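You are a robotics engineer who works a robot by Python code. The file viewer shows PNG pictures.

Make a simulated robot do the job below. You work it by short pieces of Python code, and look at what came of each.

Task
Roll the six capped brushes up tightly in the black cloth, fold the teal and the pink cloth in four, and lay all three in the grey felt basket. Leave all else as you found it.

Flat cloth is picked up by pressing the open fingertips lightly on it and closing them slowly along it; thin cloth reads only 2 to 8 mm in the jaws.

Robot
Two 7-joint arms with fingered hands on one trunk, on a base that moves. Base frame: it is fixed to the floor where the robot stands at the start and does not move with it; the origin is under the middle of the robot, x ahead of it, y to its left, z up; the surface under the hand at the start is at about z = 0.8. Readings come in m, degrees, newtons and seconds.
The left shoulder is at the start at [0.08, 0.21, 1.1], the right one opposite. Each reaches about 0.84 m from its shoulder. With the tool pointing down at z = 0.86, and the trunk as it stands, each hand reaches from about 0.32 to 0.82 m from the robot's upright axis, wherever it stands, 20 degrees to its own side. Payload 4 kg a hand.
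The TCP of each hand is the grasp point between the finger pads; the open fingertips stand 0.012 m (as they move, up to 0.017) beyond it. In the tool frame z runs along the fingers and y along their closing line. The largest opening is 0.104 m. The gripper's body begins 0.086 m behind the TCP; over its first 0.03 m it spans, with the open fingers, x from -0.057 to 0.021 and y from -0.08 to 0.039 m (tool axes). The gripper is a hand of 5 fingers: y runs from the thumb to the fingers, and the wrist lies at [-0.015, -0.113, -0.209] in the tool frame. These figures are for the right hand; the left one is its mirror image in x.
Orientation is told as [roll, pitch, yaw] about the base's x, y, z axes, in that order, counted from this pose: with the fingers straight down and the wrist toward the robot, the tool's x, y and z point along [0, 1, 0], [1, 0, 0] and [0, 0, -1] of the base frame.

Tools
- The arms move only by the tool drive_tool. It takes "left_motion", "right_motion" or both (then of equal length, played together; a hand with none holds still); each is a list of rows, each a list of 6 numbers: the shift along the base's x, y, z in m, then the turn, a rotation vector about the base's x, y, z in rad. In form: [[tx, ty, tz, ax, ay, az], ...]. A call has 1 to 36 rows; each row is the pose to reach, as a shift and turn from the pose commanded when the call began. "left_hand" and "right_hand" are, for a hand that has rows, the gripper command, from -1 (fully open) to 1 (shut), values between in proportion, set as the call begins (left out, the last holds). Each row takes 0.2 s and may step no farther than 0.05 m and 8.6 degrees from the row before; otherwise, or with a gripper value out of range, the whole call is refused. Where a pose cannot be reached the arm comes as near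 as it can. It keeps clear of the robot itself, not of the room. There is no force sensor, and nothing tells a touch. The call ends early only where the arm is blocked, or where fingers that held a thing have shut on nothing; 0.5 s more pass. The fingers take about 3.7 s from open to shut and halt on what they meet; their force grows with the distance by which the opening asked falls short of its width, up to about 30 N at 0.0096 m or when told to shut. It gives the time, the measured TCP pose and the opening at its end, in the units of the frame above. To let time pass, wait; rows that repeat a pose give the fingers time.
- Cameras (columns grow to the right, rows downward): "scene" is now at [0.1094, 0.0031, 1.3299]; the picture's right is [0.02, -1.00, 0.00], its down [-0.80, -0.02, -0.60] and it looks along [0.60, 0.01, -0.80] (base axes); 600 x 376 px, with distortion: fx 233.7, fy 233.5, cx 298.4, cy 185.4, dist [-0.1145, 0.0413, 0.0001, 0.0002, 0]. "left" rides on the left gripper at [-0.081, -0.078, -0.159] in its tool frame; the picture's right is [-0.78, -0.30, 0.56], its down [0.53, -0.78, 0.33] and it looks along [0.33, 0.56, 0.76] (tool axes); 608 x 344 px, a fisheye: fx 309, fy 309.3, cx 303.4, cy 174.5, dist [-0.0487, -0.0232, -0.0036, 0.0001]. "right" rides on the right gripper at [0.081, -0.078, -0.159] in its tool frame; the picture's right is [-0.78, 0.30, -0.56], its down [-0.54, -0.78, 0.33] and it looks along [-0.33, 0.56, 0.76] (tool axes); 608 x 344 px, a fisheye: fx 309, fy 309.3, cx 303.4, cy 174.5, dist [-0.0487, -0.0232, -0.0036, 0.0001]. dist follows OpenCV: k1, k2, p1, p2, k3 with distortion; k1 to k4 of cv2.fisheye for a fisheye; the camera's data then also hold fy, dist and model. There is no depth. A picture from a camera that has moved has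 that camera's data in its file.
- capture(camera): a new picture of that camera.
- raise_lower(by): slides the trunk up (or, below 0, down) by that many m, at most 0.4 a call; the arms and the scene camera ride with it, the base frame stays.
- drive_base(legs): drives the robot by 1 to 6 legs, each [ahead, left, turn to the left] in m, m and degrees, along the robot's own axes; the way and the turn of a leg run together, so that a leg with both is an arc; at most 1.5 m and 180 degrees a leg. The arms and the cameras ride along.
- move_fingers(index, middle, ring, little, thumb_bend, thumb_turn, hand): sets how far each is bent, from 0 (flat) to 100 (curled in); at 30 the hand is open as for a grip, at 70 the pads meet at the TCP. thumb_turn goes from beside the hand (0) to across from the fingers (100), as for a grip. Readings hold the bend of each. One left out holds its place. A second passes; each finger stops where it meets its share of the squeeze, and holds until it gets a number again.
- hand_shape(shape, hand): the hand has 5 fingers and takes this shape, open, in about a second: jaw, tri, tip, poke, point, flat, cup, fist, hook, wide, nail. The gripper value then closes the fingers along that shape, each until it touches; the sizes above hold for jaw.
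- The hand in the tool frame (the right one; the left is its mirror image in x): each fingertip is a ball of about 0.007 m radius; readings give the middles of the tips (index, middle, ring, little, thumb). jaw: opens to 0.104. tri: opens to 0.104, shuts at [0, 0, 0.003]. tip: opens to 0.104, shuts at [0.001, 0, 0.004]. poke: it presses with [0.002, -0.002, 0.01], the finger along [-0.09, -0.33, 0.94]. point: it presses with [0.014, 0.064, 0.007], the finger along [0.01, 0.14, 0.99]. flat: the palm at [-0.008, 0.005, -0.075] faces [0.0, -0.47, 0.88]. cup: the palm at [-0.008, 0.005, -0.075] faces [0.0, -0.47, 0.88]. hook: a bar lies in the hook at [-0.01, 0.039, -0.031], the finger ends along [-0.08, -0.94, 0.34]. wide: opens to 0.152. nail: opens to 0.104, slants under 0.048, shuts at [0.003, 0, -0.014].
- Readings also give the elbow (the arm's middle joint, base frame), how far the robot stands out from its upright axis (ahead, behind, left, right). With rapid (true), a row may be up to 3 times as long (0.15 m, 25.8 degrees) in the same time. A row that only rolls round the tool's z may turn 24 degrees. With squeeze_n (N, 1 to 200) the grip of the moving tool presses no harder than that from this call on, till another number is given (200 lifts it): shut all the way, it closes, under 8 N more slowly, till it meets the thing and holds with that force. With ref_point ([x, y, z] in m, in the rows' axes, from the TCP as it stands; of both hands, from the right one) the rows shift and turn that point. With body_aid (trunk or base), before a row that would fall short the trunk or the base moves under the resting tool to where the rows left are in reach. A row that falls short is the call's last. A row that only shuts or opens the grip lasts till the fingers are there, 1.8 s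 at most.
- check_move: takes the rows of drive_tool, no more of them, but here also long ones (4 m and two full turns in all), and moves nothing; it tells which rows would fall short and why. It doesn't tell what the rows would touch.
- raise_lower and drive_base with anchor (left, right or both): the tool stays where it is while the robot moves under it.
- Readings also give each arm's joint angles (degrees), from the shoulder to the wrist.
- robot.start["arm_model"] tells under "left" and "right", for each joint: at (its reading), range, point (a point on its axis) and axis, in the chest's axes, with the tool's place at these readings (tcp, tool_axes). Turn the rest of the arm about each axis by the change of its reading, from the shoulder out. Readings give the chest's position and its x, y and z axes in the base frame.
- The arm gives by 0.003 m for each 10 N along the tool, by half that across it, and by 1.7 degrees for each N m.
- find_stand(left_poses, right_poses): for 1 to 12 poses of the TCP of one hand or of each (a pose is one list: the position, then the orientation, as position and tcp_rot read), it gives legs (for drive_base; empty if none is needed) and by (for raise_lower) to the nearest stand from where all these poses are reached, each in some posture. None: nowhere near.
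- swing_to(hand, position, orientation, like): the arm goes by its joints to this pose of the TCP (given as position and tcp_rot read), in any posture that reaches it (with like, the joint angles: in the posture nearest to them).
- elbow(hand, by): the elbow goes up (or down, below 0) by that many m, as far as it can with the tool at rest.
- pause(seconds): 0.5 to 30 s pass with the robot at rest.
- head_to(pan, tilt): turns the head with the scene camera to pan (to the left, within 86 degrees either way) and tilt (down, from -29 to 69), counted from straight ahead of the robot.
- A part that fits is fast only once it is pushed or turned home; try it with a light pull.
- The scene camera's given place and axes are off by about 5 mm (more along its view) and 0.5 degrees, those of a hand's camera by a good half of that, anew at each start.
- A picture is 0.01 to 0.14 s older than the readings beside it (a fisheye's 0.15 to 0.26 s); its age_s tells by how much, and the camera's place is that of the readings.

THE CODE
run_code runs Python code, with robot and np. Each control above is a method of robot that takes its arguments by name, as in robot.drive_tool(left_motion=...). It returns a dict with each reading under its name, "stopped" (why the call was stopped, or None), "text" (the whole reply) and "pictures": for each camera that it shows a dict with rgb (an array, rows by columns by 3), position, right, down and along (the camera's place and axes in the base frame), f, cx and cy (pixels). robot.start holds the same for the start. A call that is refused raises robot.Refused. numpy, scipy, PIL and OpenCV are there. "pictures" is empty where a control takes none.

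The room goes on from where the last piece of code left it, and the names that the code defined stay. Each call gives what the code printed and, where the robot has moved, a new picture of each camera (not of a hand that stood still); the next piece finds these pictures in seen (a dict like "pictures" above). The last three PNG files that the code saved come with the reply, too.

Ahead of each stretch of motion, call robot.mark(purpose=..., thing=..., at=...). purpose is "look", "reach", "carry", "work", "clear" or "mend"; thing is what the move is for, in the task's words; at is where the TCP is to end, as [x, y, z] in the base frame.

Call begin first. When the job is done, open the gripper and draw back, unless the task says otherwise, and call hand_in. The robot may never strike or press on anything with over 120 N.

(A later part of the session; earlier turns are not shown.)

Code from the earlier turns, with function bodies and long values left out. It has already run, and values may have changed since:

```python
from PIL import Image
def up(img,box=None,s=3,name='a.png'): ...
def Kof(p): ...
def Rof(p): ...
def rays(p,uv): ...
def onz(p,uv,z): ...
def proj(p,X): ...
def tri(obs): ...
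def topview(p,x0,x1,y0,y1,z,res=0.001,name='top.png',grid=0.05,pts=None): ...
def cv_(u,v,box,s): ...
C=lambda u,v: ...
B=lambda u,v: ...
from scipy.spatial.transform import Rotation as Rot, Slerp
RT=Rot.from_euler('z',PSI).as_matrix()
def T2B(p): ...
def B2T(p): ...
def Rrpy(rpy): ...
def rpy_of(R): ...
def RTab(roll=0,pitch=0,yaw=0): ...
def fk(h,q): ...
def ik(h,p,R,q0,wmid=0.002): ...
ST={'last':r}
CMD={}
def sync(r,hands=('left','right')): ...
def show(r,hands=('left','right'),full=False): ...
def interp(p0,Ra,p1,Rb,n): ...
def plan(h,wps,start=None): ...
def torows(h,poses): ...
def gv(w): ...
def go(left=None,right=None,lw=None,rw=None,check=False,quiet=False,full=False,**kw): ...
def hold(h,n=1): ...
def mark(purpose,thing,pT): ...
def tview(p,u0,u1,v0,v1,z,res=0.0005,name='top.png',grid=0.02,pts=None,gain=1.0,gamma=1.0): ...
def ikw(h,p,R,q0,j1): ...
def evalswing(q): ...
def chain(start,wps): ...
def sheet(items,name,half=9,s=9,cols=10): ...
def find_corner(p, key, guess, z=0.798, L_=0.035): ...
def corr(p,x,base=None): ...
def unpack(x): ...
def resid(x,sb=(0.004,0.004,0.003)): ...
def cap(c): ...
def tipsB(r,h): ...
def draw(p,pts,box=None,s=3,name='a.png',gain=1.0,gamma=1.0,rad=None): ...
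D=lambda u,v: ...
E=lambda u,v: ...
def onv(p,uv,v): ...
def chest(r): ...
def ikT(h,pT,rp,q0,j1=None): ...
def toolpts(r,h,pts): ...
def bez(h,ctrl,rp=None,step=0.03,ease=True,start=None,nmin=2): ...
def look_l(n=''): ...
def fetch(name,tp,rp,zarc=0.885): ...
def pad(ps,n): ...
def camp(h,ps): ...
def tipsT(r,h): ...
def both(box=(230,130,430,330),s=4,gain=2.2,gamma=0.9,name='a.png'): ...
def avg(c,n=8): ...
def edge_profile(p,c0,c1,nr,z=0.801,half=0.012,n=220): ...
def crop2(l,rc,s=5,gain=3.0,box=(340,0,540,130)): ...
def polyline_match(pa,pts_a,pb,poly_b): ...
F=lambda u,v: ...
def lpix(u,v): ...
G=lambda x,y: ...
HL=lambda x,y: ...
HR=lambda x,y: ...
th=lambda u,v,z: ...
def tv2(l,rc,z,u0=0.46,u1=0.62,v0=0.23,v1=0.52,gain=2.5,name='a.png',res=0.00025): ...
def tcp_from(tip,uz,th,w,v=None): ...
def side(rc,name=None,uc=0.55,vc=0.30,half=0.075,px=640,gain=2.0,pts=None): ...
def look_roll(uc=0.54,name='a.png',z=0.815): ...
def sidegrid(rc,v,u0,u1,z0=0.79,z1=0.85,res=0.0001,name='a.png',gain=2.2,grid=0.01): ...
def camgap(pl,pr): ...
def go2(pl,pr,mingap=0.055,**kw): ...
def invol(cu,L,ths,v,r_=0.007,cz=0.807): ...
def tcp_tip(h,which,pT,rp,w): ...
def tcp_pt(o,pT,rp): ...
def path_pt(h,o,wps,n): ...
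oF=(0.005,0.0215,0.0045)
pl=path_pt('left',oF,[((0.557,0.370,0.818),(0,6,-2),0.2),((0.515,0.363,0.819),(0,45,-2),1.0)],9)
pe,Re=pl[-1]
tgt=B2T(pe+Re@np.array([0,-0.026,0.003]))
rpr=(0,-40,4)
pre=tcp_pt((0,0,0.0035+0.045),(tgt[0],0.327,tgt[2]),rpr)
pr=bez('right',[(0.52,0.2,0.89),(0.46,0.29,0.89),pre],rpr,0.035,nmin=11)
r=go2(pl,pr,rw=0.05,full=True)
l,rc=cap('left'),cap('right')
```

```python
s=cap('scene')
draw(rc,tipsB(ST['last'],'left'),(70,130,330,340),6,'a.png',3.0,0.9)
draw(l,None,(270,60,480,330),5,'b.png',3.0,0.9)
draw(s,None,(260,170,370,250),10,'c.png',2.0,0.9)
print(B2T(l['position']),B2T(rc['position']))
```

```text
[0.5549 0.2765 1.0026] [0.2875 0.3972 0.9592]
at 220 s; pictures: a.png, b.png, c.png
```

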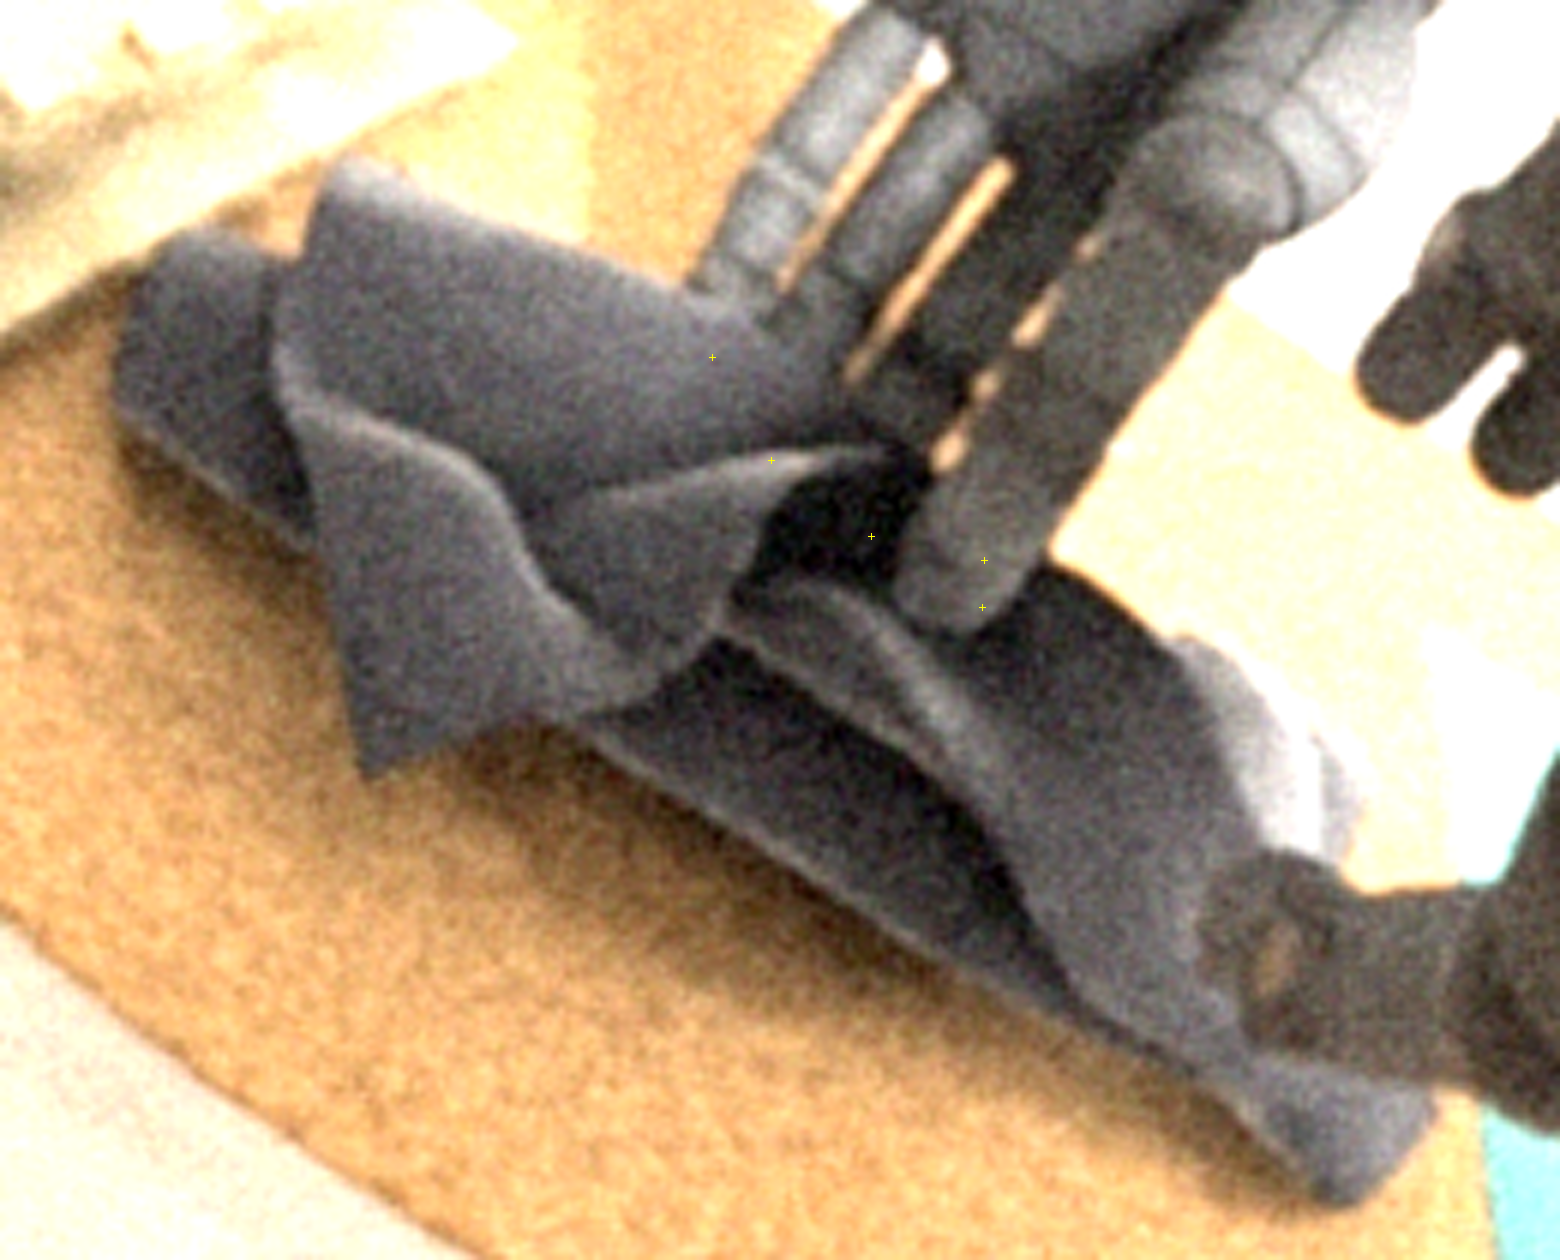

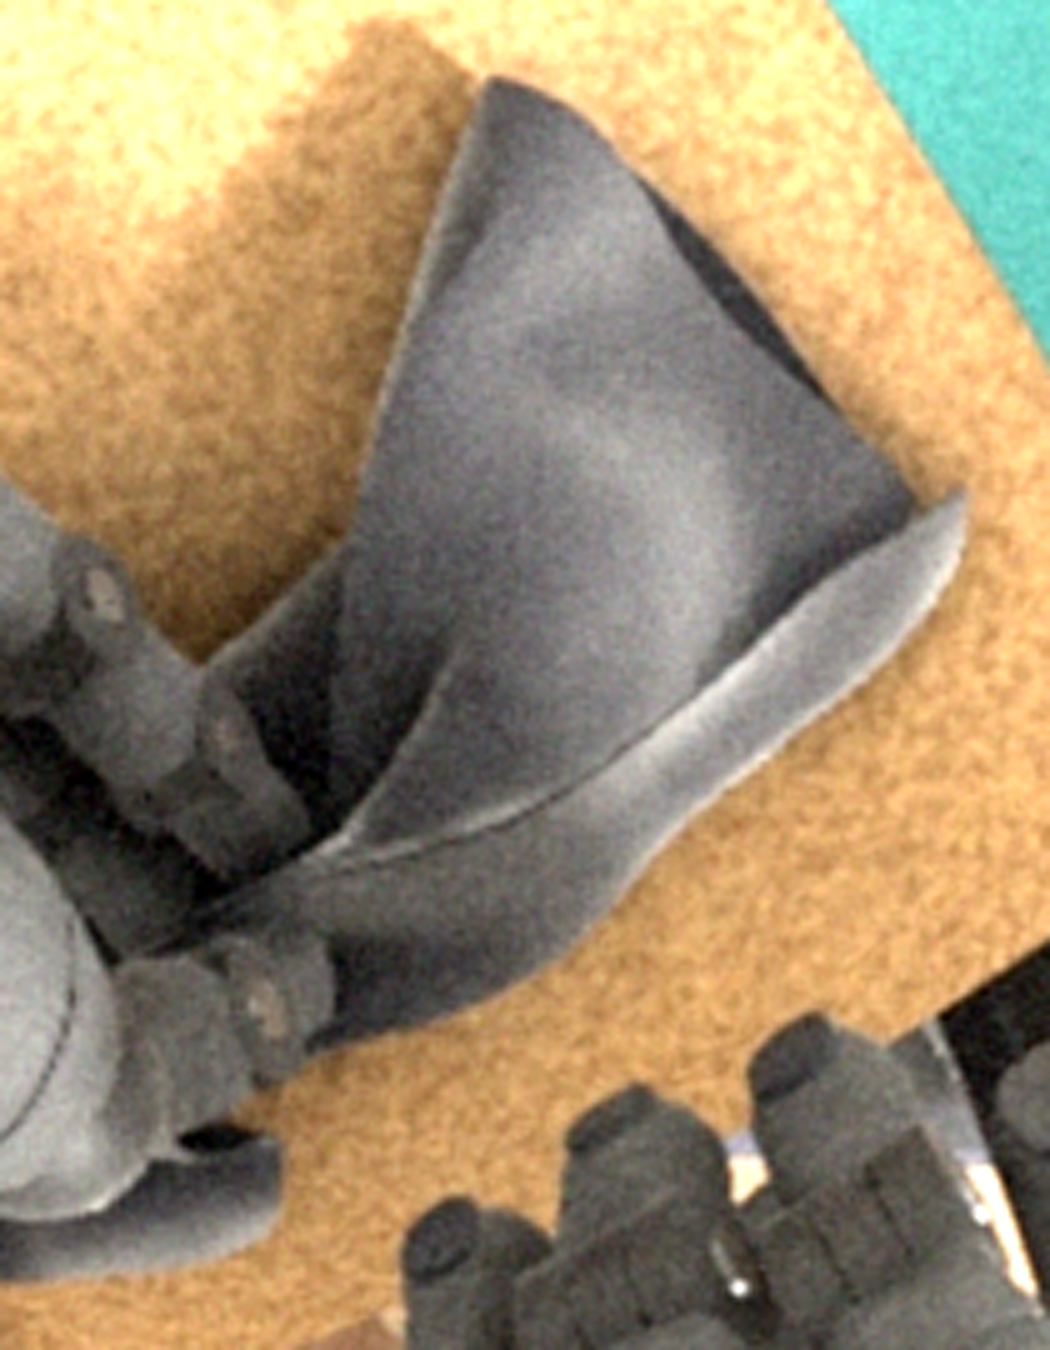

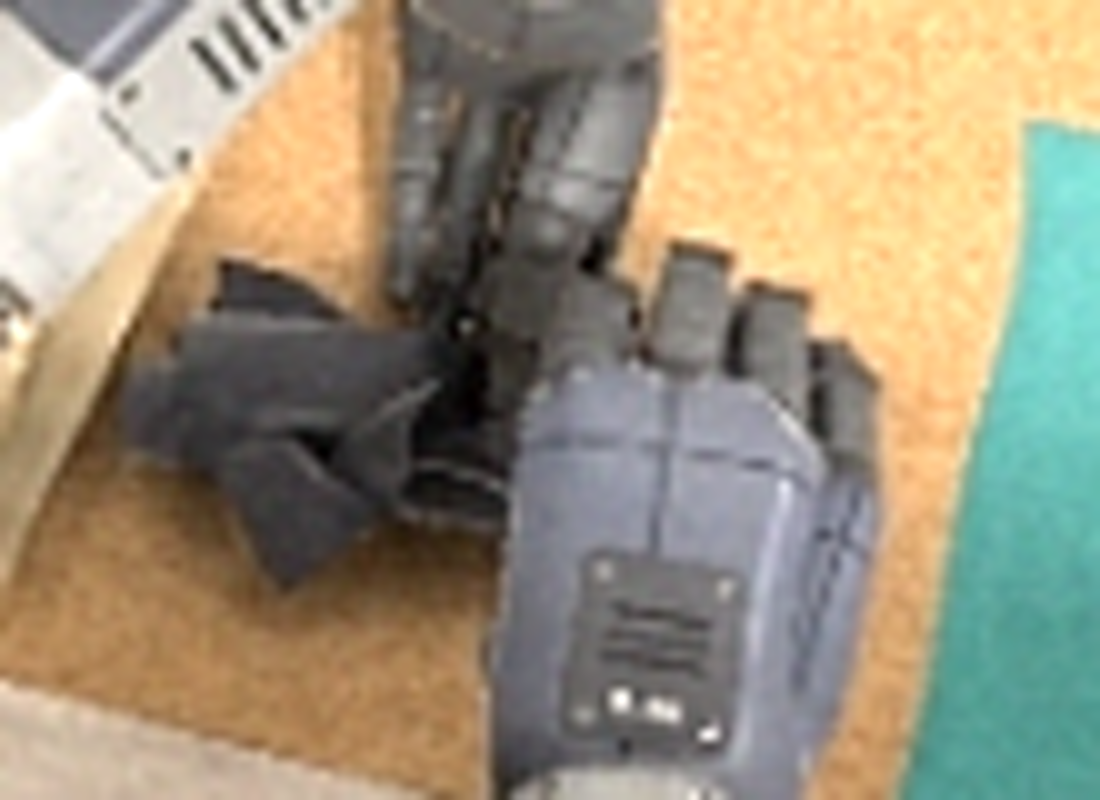

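```python
tview(l,0.42,0.58,0.23,0.49,0.81,0.00025,'a.png',0.01,gain=3.0)
tview(rc,0.42,0.58,0.23,0.49,0.81,0.00025,'b.png',0.01,gain=3.0)
tview(s,0.42,0.58,0.23,0.49,0.81,0.00025,'c.png',0.01,gain=2.0)
```

```text
at 220 s; pictures: a.png, b.png, c.png
```

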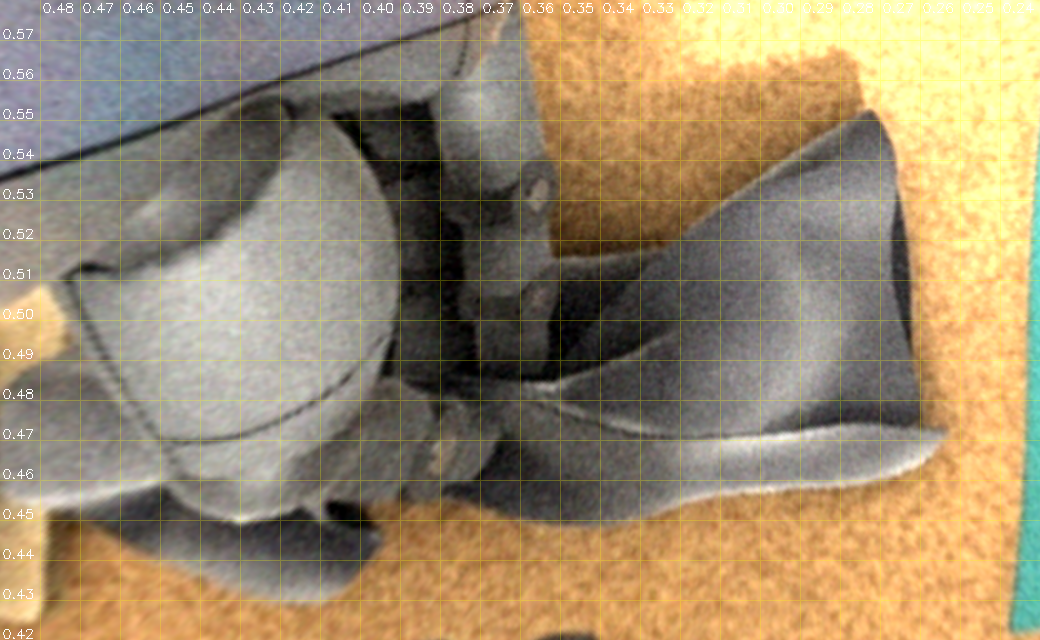

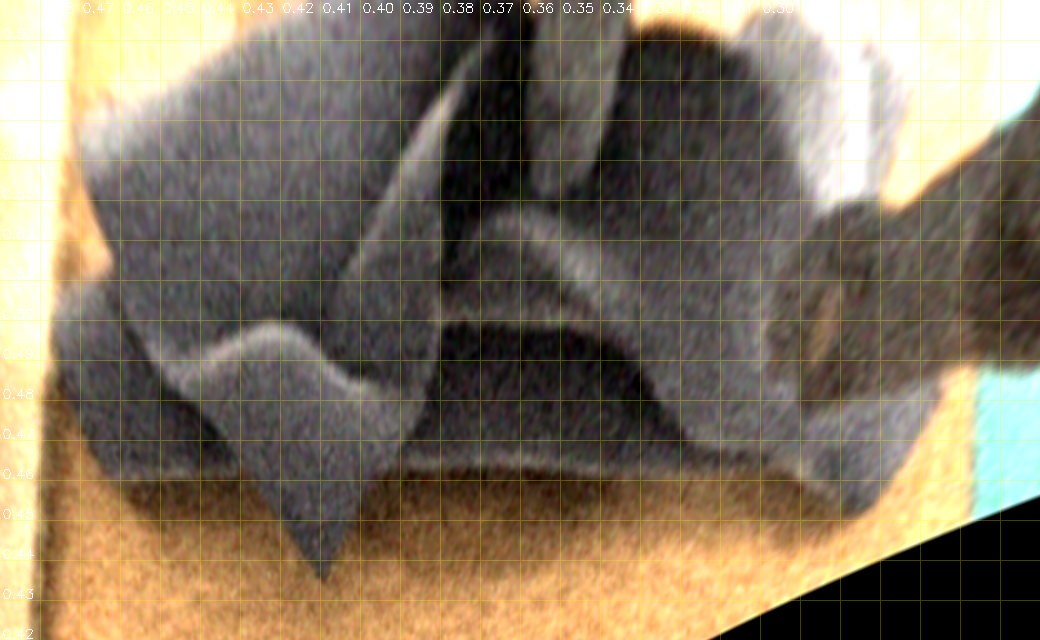

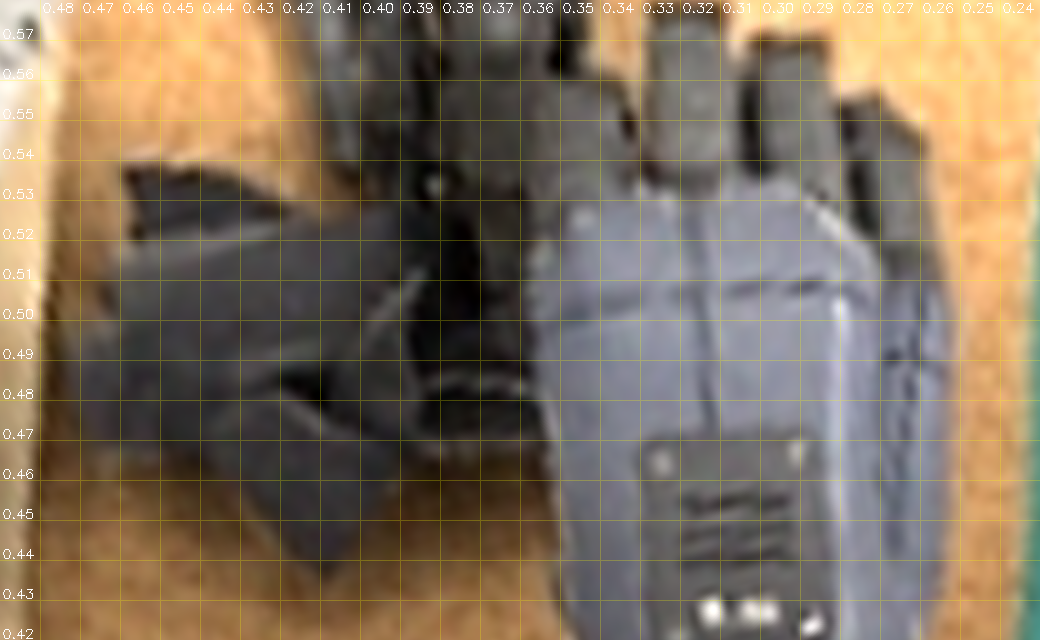

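```python
oP=(0.0,-0.009,0.002)
print(B2T(CMD['left'][0]+CMD['left'][1]@np.array(oP)))
pl=path_pt('left',oP,[((0.52,0.3585,0.844),(0,42,-2),0.4),((0.545,0.3585,0.835),(0,35,-2),0.78),((0.56,0.3585,0.823),(0,28,-2),1.0)],10)
mark('work','black cloth roll, turned forward',B2T(pl[-1][0]))
go(left=pl,check=True)
r=go(left=pl,full=True)
print(tipsT(r,'left').round(4))
l,rc=cap('left'),cap('right');s=cap('scene')
tview(l,0.45,0.61,0.23,0.49,0.81,0.00025,'a.png',0.01,gain=3.0)
draw(rc,None,(70,110,330,320),5,'b.png',3.0,0.9)
tview(s,0.45,0.61,0.23,0.49,0.81,0.00025,'c.png',0.01,gain=2.0)
```

```text
[0.495  0.3587 0.8423]
10 rows every row is in reach
left fingertips at the last pose, as now bent (base frame): [[0.605, 0.279, 0.818], [0.608, 0.296, 0.818], [0.621, 0.311, 0.817], [0.643, 0.323, 0.819], [0.592, 0.287, 0.827]]
t 222.1 stopped: None
  left T [0.5689 0.3581 0.8206] rpy [-0.1 28.  -2.2] w 0.0031 err mm [ 0.  -0.1  0.1] q [8.5, 49.2, -42.9, 70.3, 28.0, -99.8, 30.0] elb [0.34 0.54 0.95]
    tips [[-0.0071, -0.0008, 0.0024], [0.0109, -0.0008, 0.0043], [0.0271, 0.0094, -0.0007], [0.0419, 0.0186, -0.0121], [-0.0016, -0.0182, 0.0017]] [72.0, 72.0, 69.0, 62.0, 60.0, 100.0]
[[0.5668 0.351  0.8189]
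 [0.5666 0.3691 0.8172]
 [0.5785 0.3848 0.8168]
 [0.5926 0.3991 0.8225]
 [0.552  0.3571 0.8276]]
at 222 s; pictures: scene, left, a.png, b.png, c.png
```

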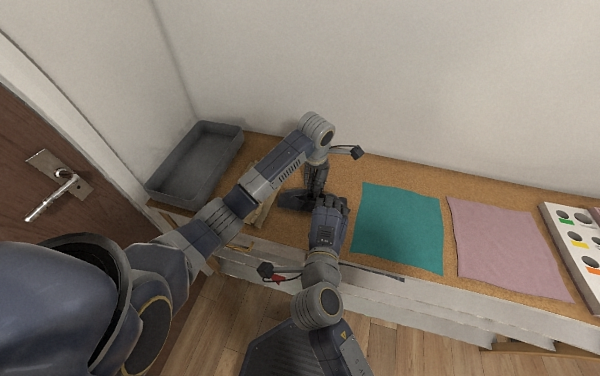

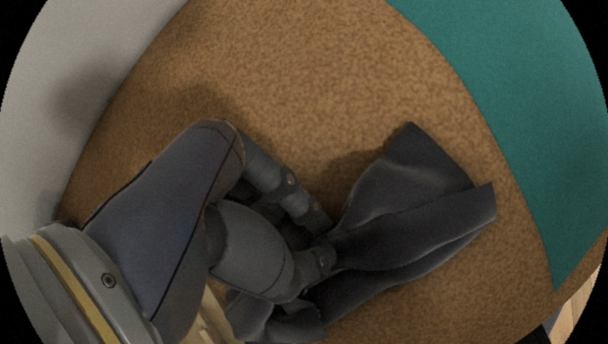

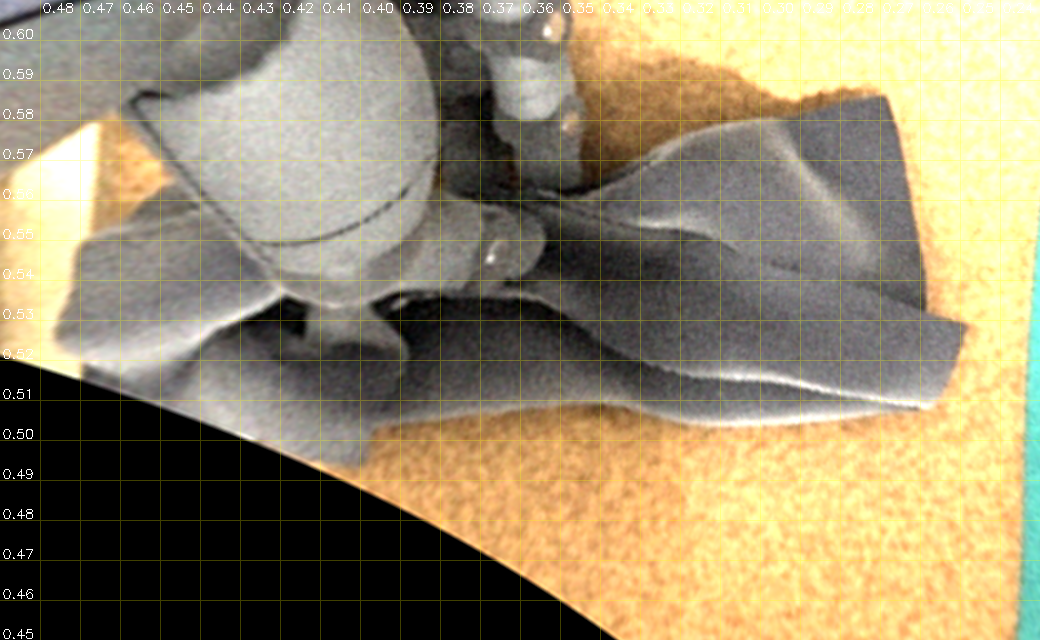

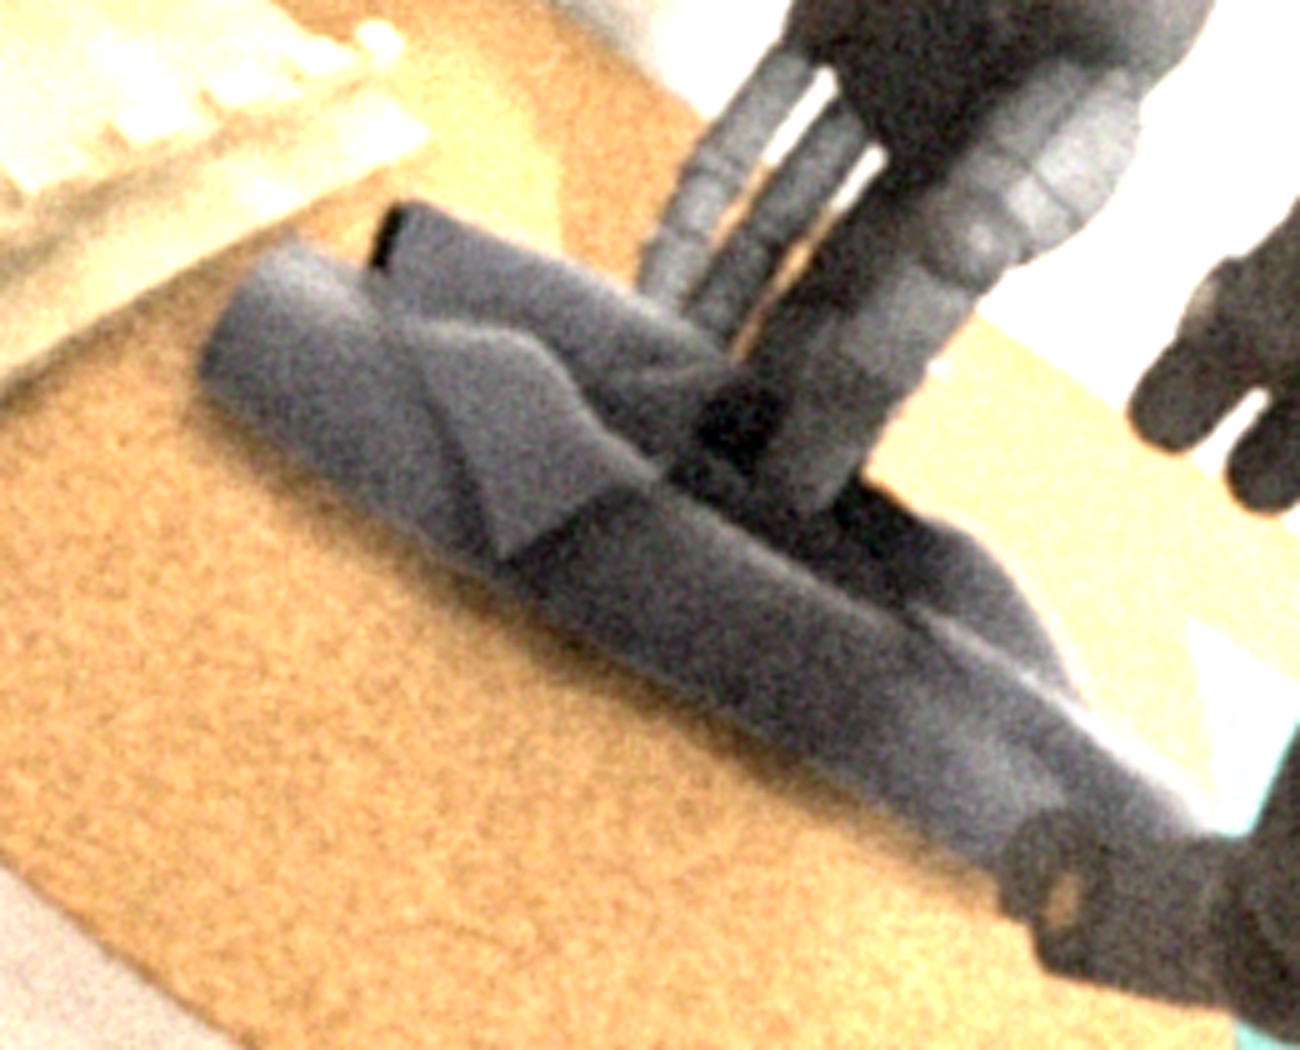

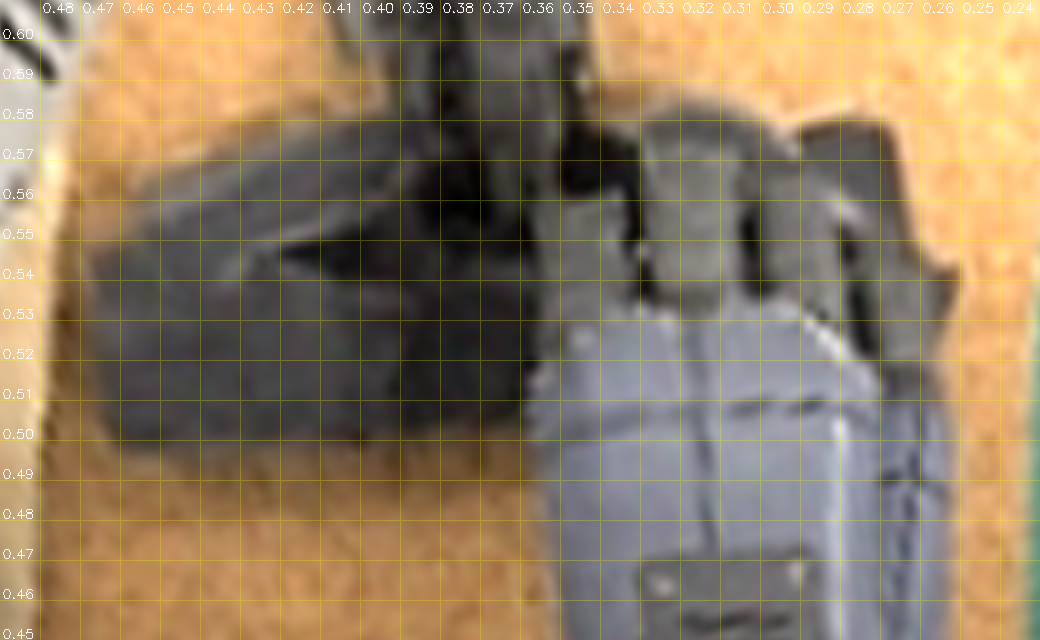

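```python
mark('clear','black cloth roll',(0.585,0.36,0.86))
p_=B2T(CMD['left'][0])
pl=plan('left',[((p_[0]+0.003,p_[1],p_[2]+0.003),None,0.002,3)])
pl+=bez('left',[(0.595,0.358,0.845),(0.585,0.39,0.895),(0.53,0.42,0.885),(0.515,0.425,0.865)],(0,-20,-27),0.025,start=pl[-1])
pr=hold('right',6)+bez('right',[(0.48,0.315,0.885),(0.515,0.308,0.865)],(0,-20,25),0.02,nmin=len(pl)-6)
r=go2(pl,pr,lw=0.046,rw=0.046)
l,rc=cap('left'),cap('right');s=cap('scene')
tview(l,0.47,0.63,0.23,0.49,0.81,0.00025,'a.png',0.01,gain=3.0)
tview(rc,0.47,0.63,0.23,0.49,0.81,0.00025,'b.png',0.01,gain=3.0)
tview(s,0.47,0.63,0.23,0.49,0.81,0.00025,'c.png',0.01,gain=2.0)
print(B2T(l['position']),B2T(rc['position']))
```

```text
cam gap 0.074 12 12 every row is in reach
t 225.3 stopped: None
  left T [0.5153 0.4247 0.8659] rpy [  0.  -20.4 -27.2] w 0.0462 err mm [ 0.3 -0.3  0.9] q [53.4, 1.8, -47.3, 117.9, 31.0, -69.2, -30.7] elb [0.11 0.49 0.86]
  right T [0.5154 0.3083 0.8645] rpy [  0.  -20.   25.3] w 0.0467 err mm [ 0.4  0.3 -0.5] q [86.6, -20.3, -107.9, 110.8, -9.7, -59.7, -12.6] elb [0.1  0.16 0.88]
[0.3666 0.4114 0.9854] [0.3668 0.3296 0.9832]
at 225 s; pictures: scene, right, left, a.png, b.png, c.png
```

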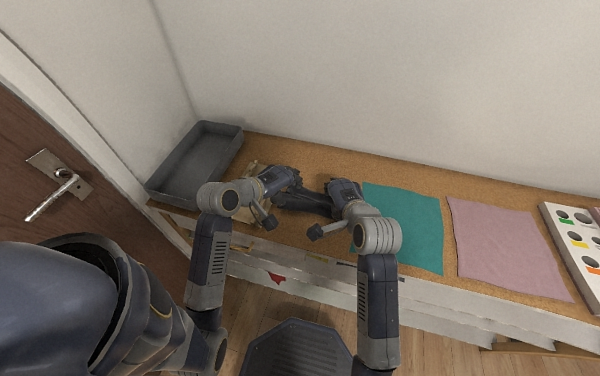

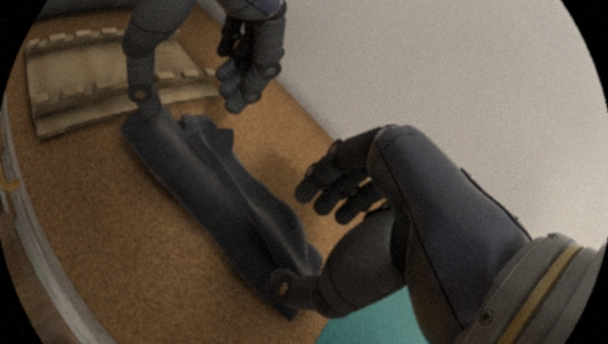

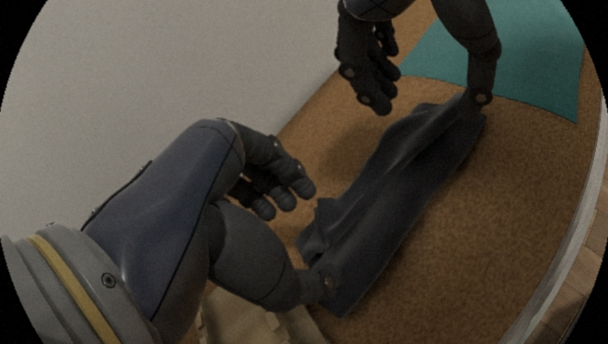

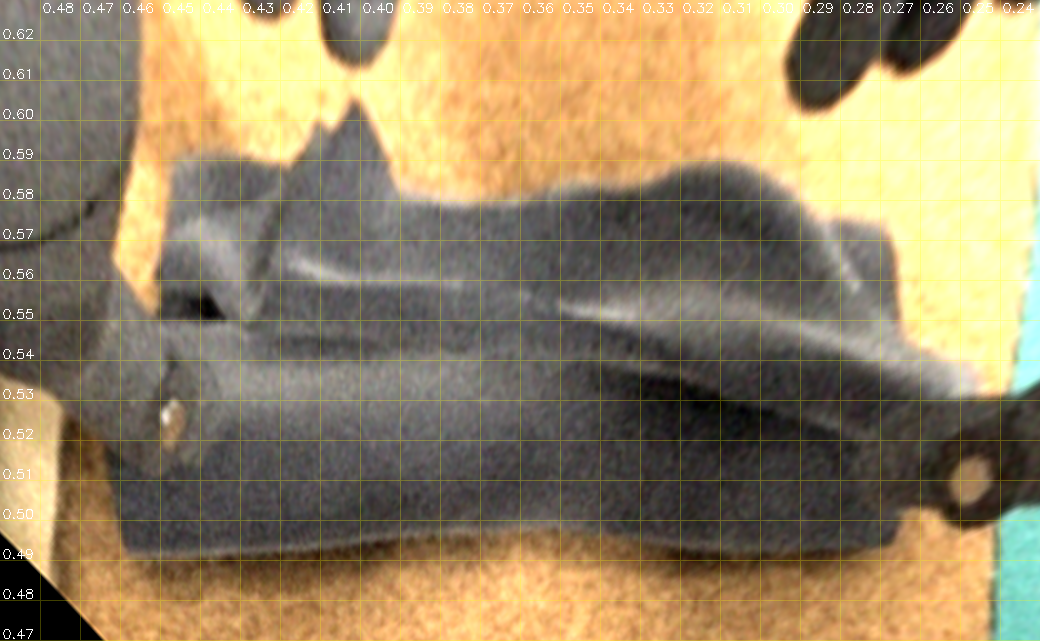

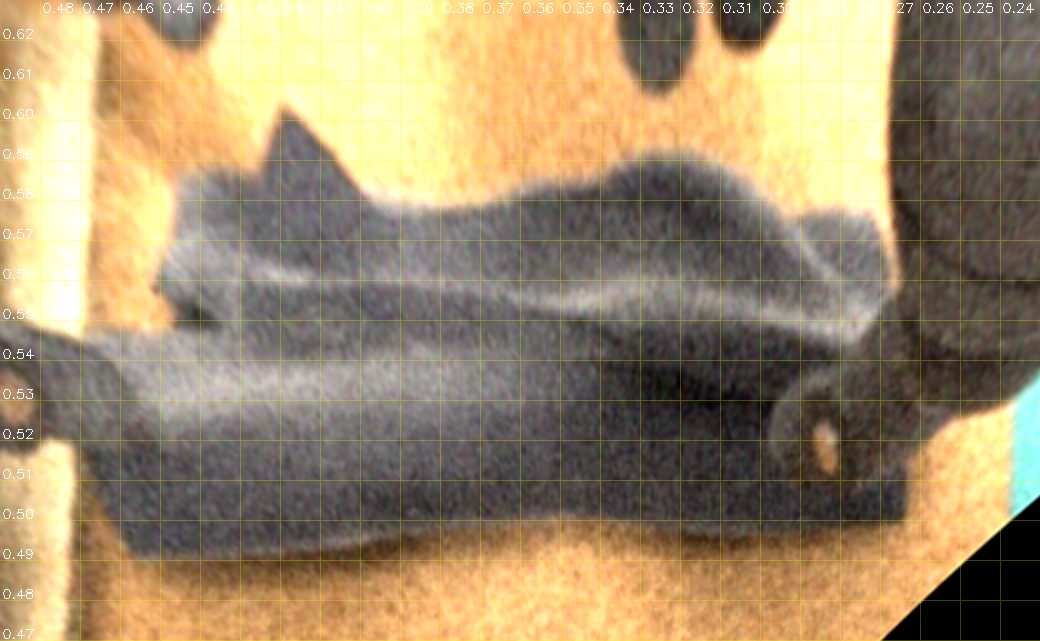

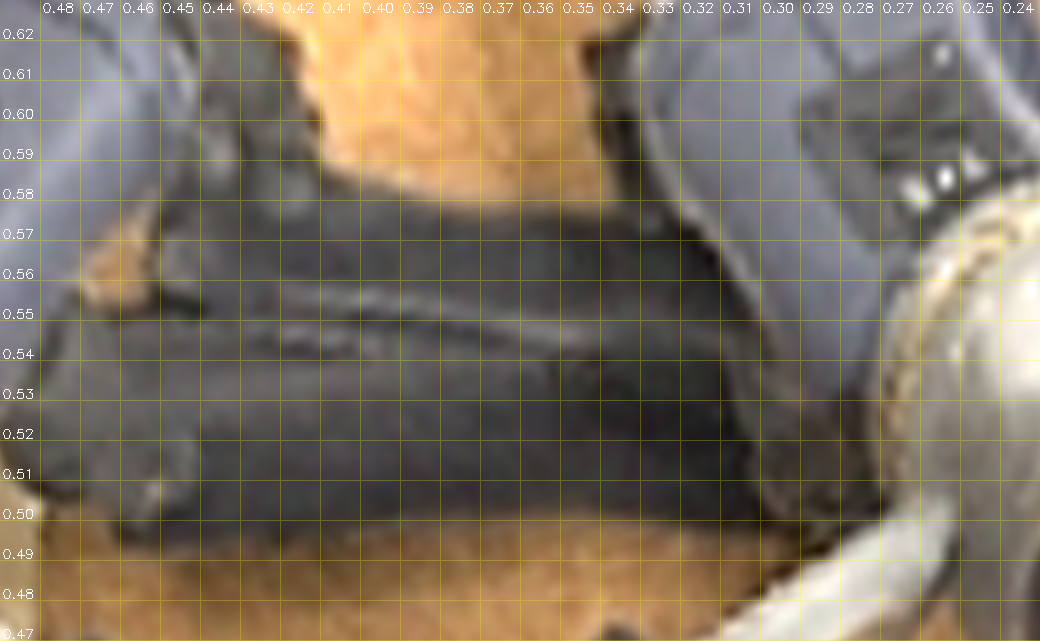

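```python
rpl,rpr=(0,-29,-26),(0,-29,24)
gLa=tcp_tip('left','t',(0.485,0.434,0.8080),rpl,0.040);gRa=tcp_tip('right','t',(0.486,0.311,0.8084),rpr,0.040)
gLb=tcp_tip('left','m',(0.519,0.422,0.8145),rpl,0);gRb=tcp_tip('right','m',(0.520,0.322,0.8149),rpr,0)
print(np.round([gLa,gLb,gRa,gRb],4))
mark('reach','black cloth, rear of the roll',gLb)
pl=bez('left',[(gLa[0]-0.002,gLa[1],0.85),gLa],rpl,0.015,nmin=5);pr=bez('right',[(gRa[0]-0.002,gRa[1],0.85),gRa],rpr,0.015,nmin=5)
r=go2(pl,pr,lw=0.040,rw=0.040)
pl=plan('left',[(gLb,None,0.01,6)]);pr=plan('right',[(gRb,None,0.01,6)])
pl+=[pl[-1]]*2;pr+=[pr[-1]]*2
r=go2(pl,pr,lw=0.0,rw=0.0,squeeze_n=12,full=True)
print(tipsT(r,'left').round(3),tipsT(r,'right').round(3))
l,rc=cap('left'),cap('right')
Image.fromarray(np.vstack([draw(l,None,(180,0,520,344),3,None,2.6,0.9)[:900],draw(rc,None,(88,0,428,344),3,None,2.6,0.9)[100:1000]])).save('b.png')
```

```text
[[0.5057 0.4239 0.8242]
 [0.5175 0.4227 0.8176]
 [0.507  0.3204 0.8246]
 [0.5184 0.3213 0.818 ]]
cam gap 0.078 5 5 every row is in reach
t 226.7 stopped: None
  left T [0.505  0.4243 0.8245] rpy [  0.3 -29.  -26. ] w 0.0396 err mm [-0.7  0.4  0.3] q [58.4, -16.2, -39.7, 113.8, 42.4, -58.5, -59.3] elb [0.06 0.41 0.88]
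  right T [0.5068 0.3199 0.825 ] rpy [  0.1 -28.8  24. ] w 0.0384 err mm [-0.2 -0.5  0.4] q [62.5, 9.5, -107.0, 106.3, -22.1, -43.8, 33.8] elb [0.14 0.01 0.86]
cam gap 0.077 8 8 every row is in reach
t 228.8 stopped: None
  left T [0.5156 0.4232 0.8213] rpy [  0.4 -29.2 -26. ] w 0.0037 err mm [-1.8  0.4  3.7] q [58.1, -13.6, -41.5, 111.4, 42.2, -56.3, -57.4] elb [0.07 0.42 0.87]
    tips [[-0.0059, 0.0148, 0.0051], [0.0107, 0.0113, 0.006], [0.0274, 0.0054, 0.0017], [0.0427, 0.0075, -0.0118], [-0.0027, -0.0108, 0.0033]] [63.0, 66.0, 70.0, 71.0, 69.0, 100.0]
  right T [0.5162 0.3213 0.8219] rpy [  0.2 -29.2  23.9] w 0.0104 err mm [-2.2 -0.   3.9] q [59.0, 5.9, -99.7, 104.1, -20.2, -41.0, 28.3] elb [0.13 0.03 0.86]
    tips [[0.0059, 0.0159, 0.0037], [-0.0106, 0.0106, 0.004], [-0.0275, 0.0071, -0.0001], [-0.043, 0.0092, -0.0119], [0.0044, -0.012, 0.0026]] [63.0, 67.0, 70.0, 70.0, 67.0, 100.0]
[[0.527 0.411 0.824]
 [0.532 0.427 0.822]
 [0.533 0.445 0.823]
 [0.535 0.461 0.836]
 [0.507 0.424 0.813]] [[0.528 0.333 0.826]
 [0.531 0.316 0.824]
 [0.533 0.299 0.825]
 [0.536 0.283 0.837]
 [0.506 0.322 0.814]]
at 229 s; pictures: scene, right, left, b.png
```

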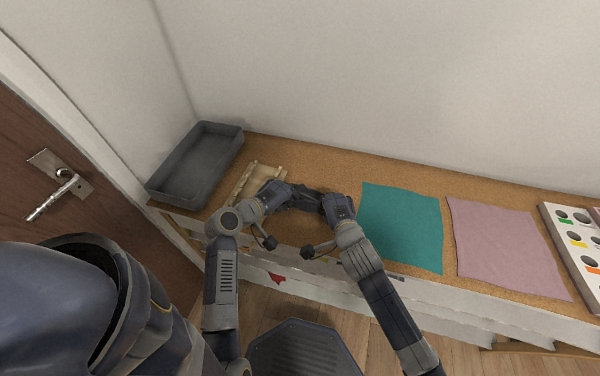

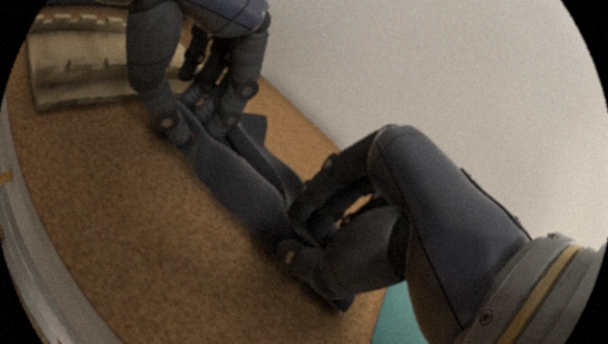

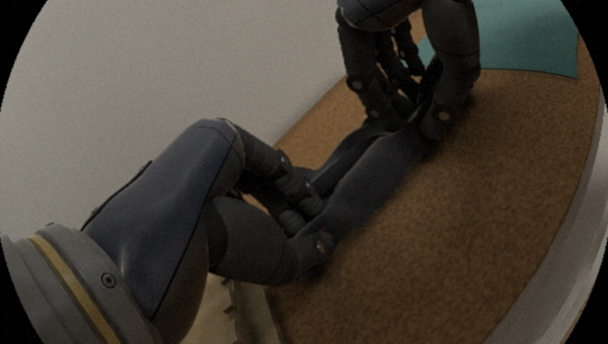

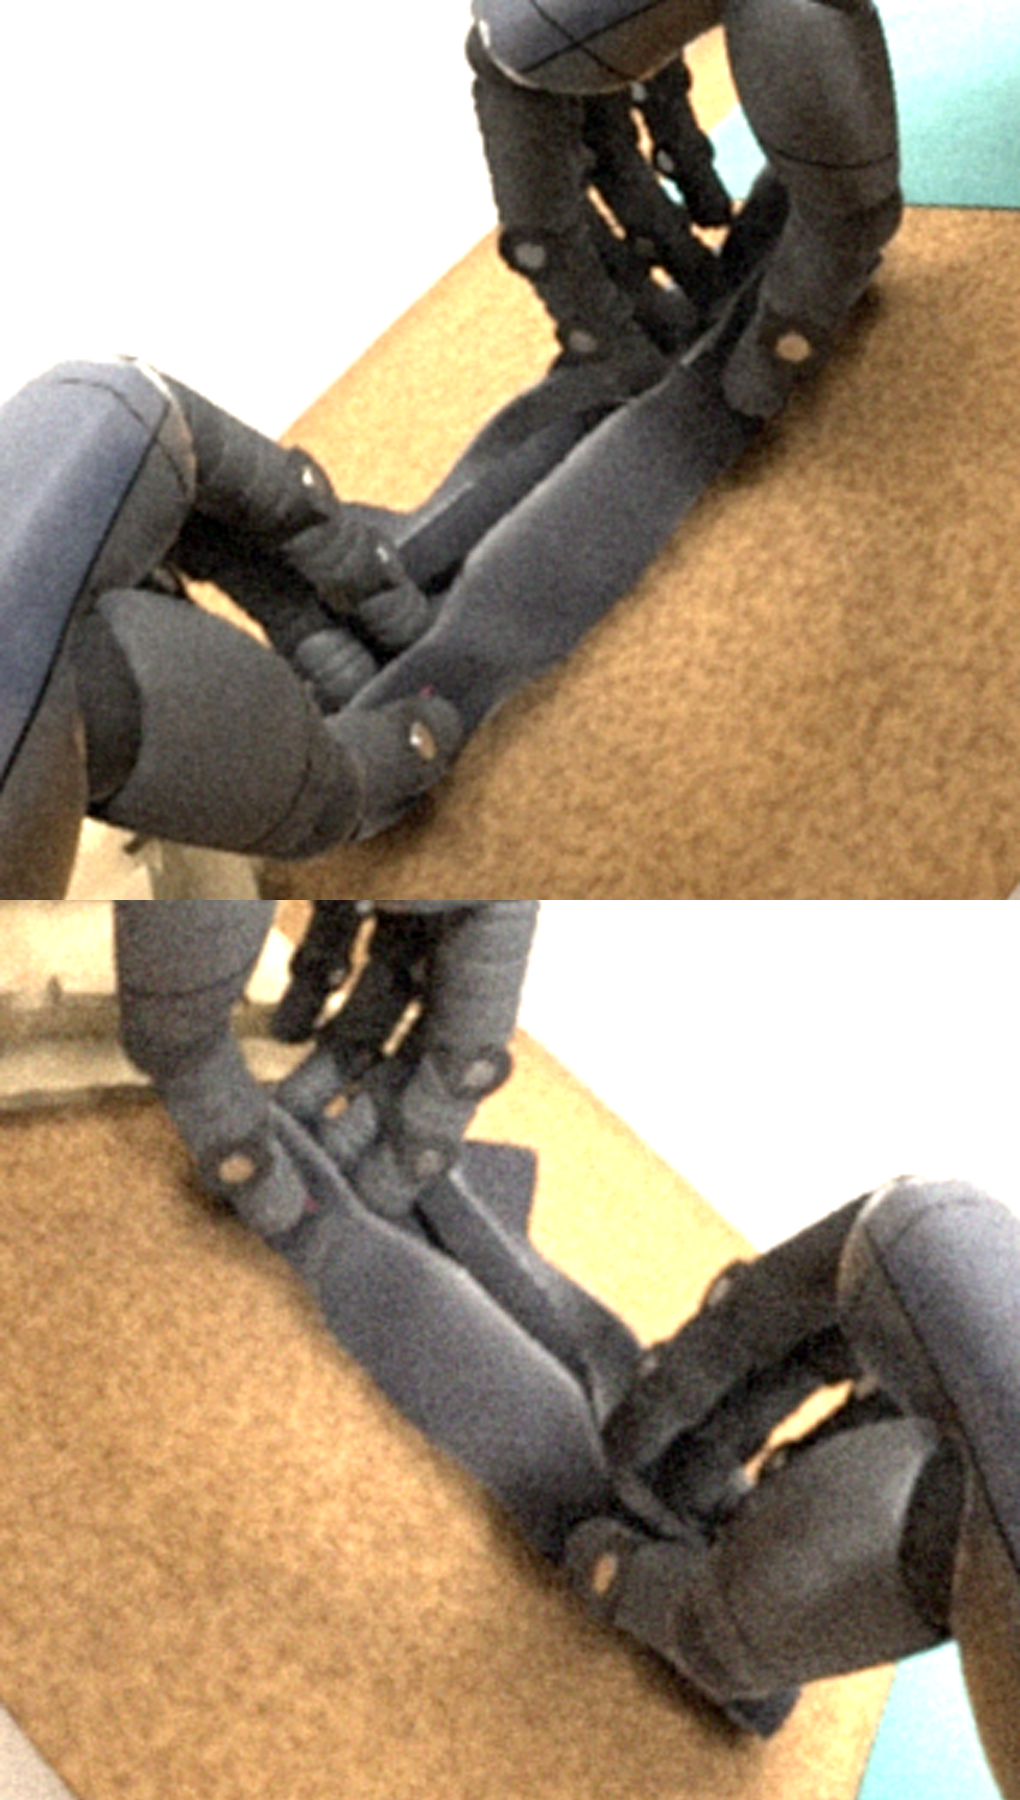

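```python
sync(ST['last'])
def rigid(h,c0,cs,angs,start=None):
    """move the tool rigidly: point c0 (u,z) goes to cs[i], turned by angs[i] deg about the table's v axis"""
    p,R=start or CMD[h];pT=B2T(p);out=[]
    for c,a_ in zip(cs,angs):
        Q=Rot.from_rotvec([0,np.radians(a_),0]).as_matrix()
        o=pT-np.array([c0[0],pT[1],c0[1]]);dv=c[2] if len(c)>2 else 0
        out.append((T2B(np.array([c[0],pT[1]+dv,c[1]])+Q@o),RT@Q@RT.T@R))
    return out
c0=(0.517,0.819)
cs=[(0.518,0.824),(0.521,0.831),(0.526,0.838),(0.533,0.844),(0.541,0.848),(0.550,0.850),(0.558,0.850),(0.565,0.849),(0.569,0.848)]
angs=[2,6,11,17,23,28,33,37,39]
pl=rigid('left',c0,cs,angs);pr=rigid('right',c0,cs,angs)
mark('work','black cloth roll, rolled forward',B2T(pl[-1][0]))
r=go2(pl,pr,squeeze_n=9,lw=0.0,rw=0.0,full=True)
print(tipsT(r,'left').round(3),tipsT(r,'right').round(3))
l,rc=cap('left'),cap('right');s=cap('scene')
tview(l,0.49,0.65,0.23,0.49,0.81,0.00025,'a.png',0.01,gain=3.0)
tview(rc,0.49,0.65,0.23,0.49,0.81,0.00025,'b.png',0.01,gain=3.0)
print(B2T(l['position']),B2T(rc['position']))
```

```text
cam gap 0.077 9 9 every row is in reach
t 231.7 stopped: None
  left T [0.5711 0.4232 0.8476] rpy [-16.1   6.6 -22.8] w 0.0026 err mm [ 1.7  0.1 -3. ] q [36.7, 39.6, -47.3, 88.0, 47.0, -83.9, 2.4] elb [0.26 0.61 0.92]
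    tips [[-0.006, 0.0104, 0.0034], [0.0109, 0.0069, 0.0038], [0.0278, 0.0038, 0.0015], [0.0432, 0.0059, -0.0118], [-0.001, -0.0064, 0.0027]] [68.0, 70.0, 71.0, 71.0, 71.0, 100.0]
  right T [0.5724 0.3218 0.8464] rpy [15.1  7.3 21.1] w 0.0053 err mm [ 2.2  0.5 -4.3] q [11.7, 47.3, -54.9, 81.7, 37.2, -75.8, 32.2] elb [0.33 0.01 0.95]
    tips [[0.0057, 0.0094, 0.0028], [-0.0109, 0.0068, 0.0027], [-0.0269, 0.009, -0.0001], [-0.0433, 0.006, -0.0127], [-0.0008, -0.0065, 0.001]] [69.0, 70.0, 70.0, 71.0, 68.0, 100.0]
[[0.578 0.413 0.845]
 [0.58  0.43  0.84 ]
 [0.584 0.446 0.838]
 [0.594 0.462 0.846]
 [0.564 0.424 0.846]] [[0.579 0.331 0.844]
 [0.582 0.315 0.84 ]
 [0.589 0.3   0.838]
 [0.594 0.282 0.847]
 [0.566 0.319 0.846]]
[0.5062 0.4144 1.0275] [0.5069 0.3394 1.0261]
at 232 s; pictures: scene, right, left, a.png, b.png
```

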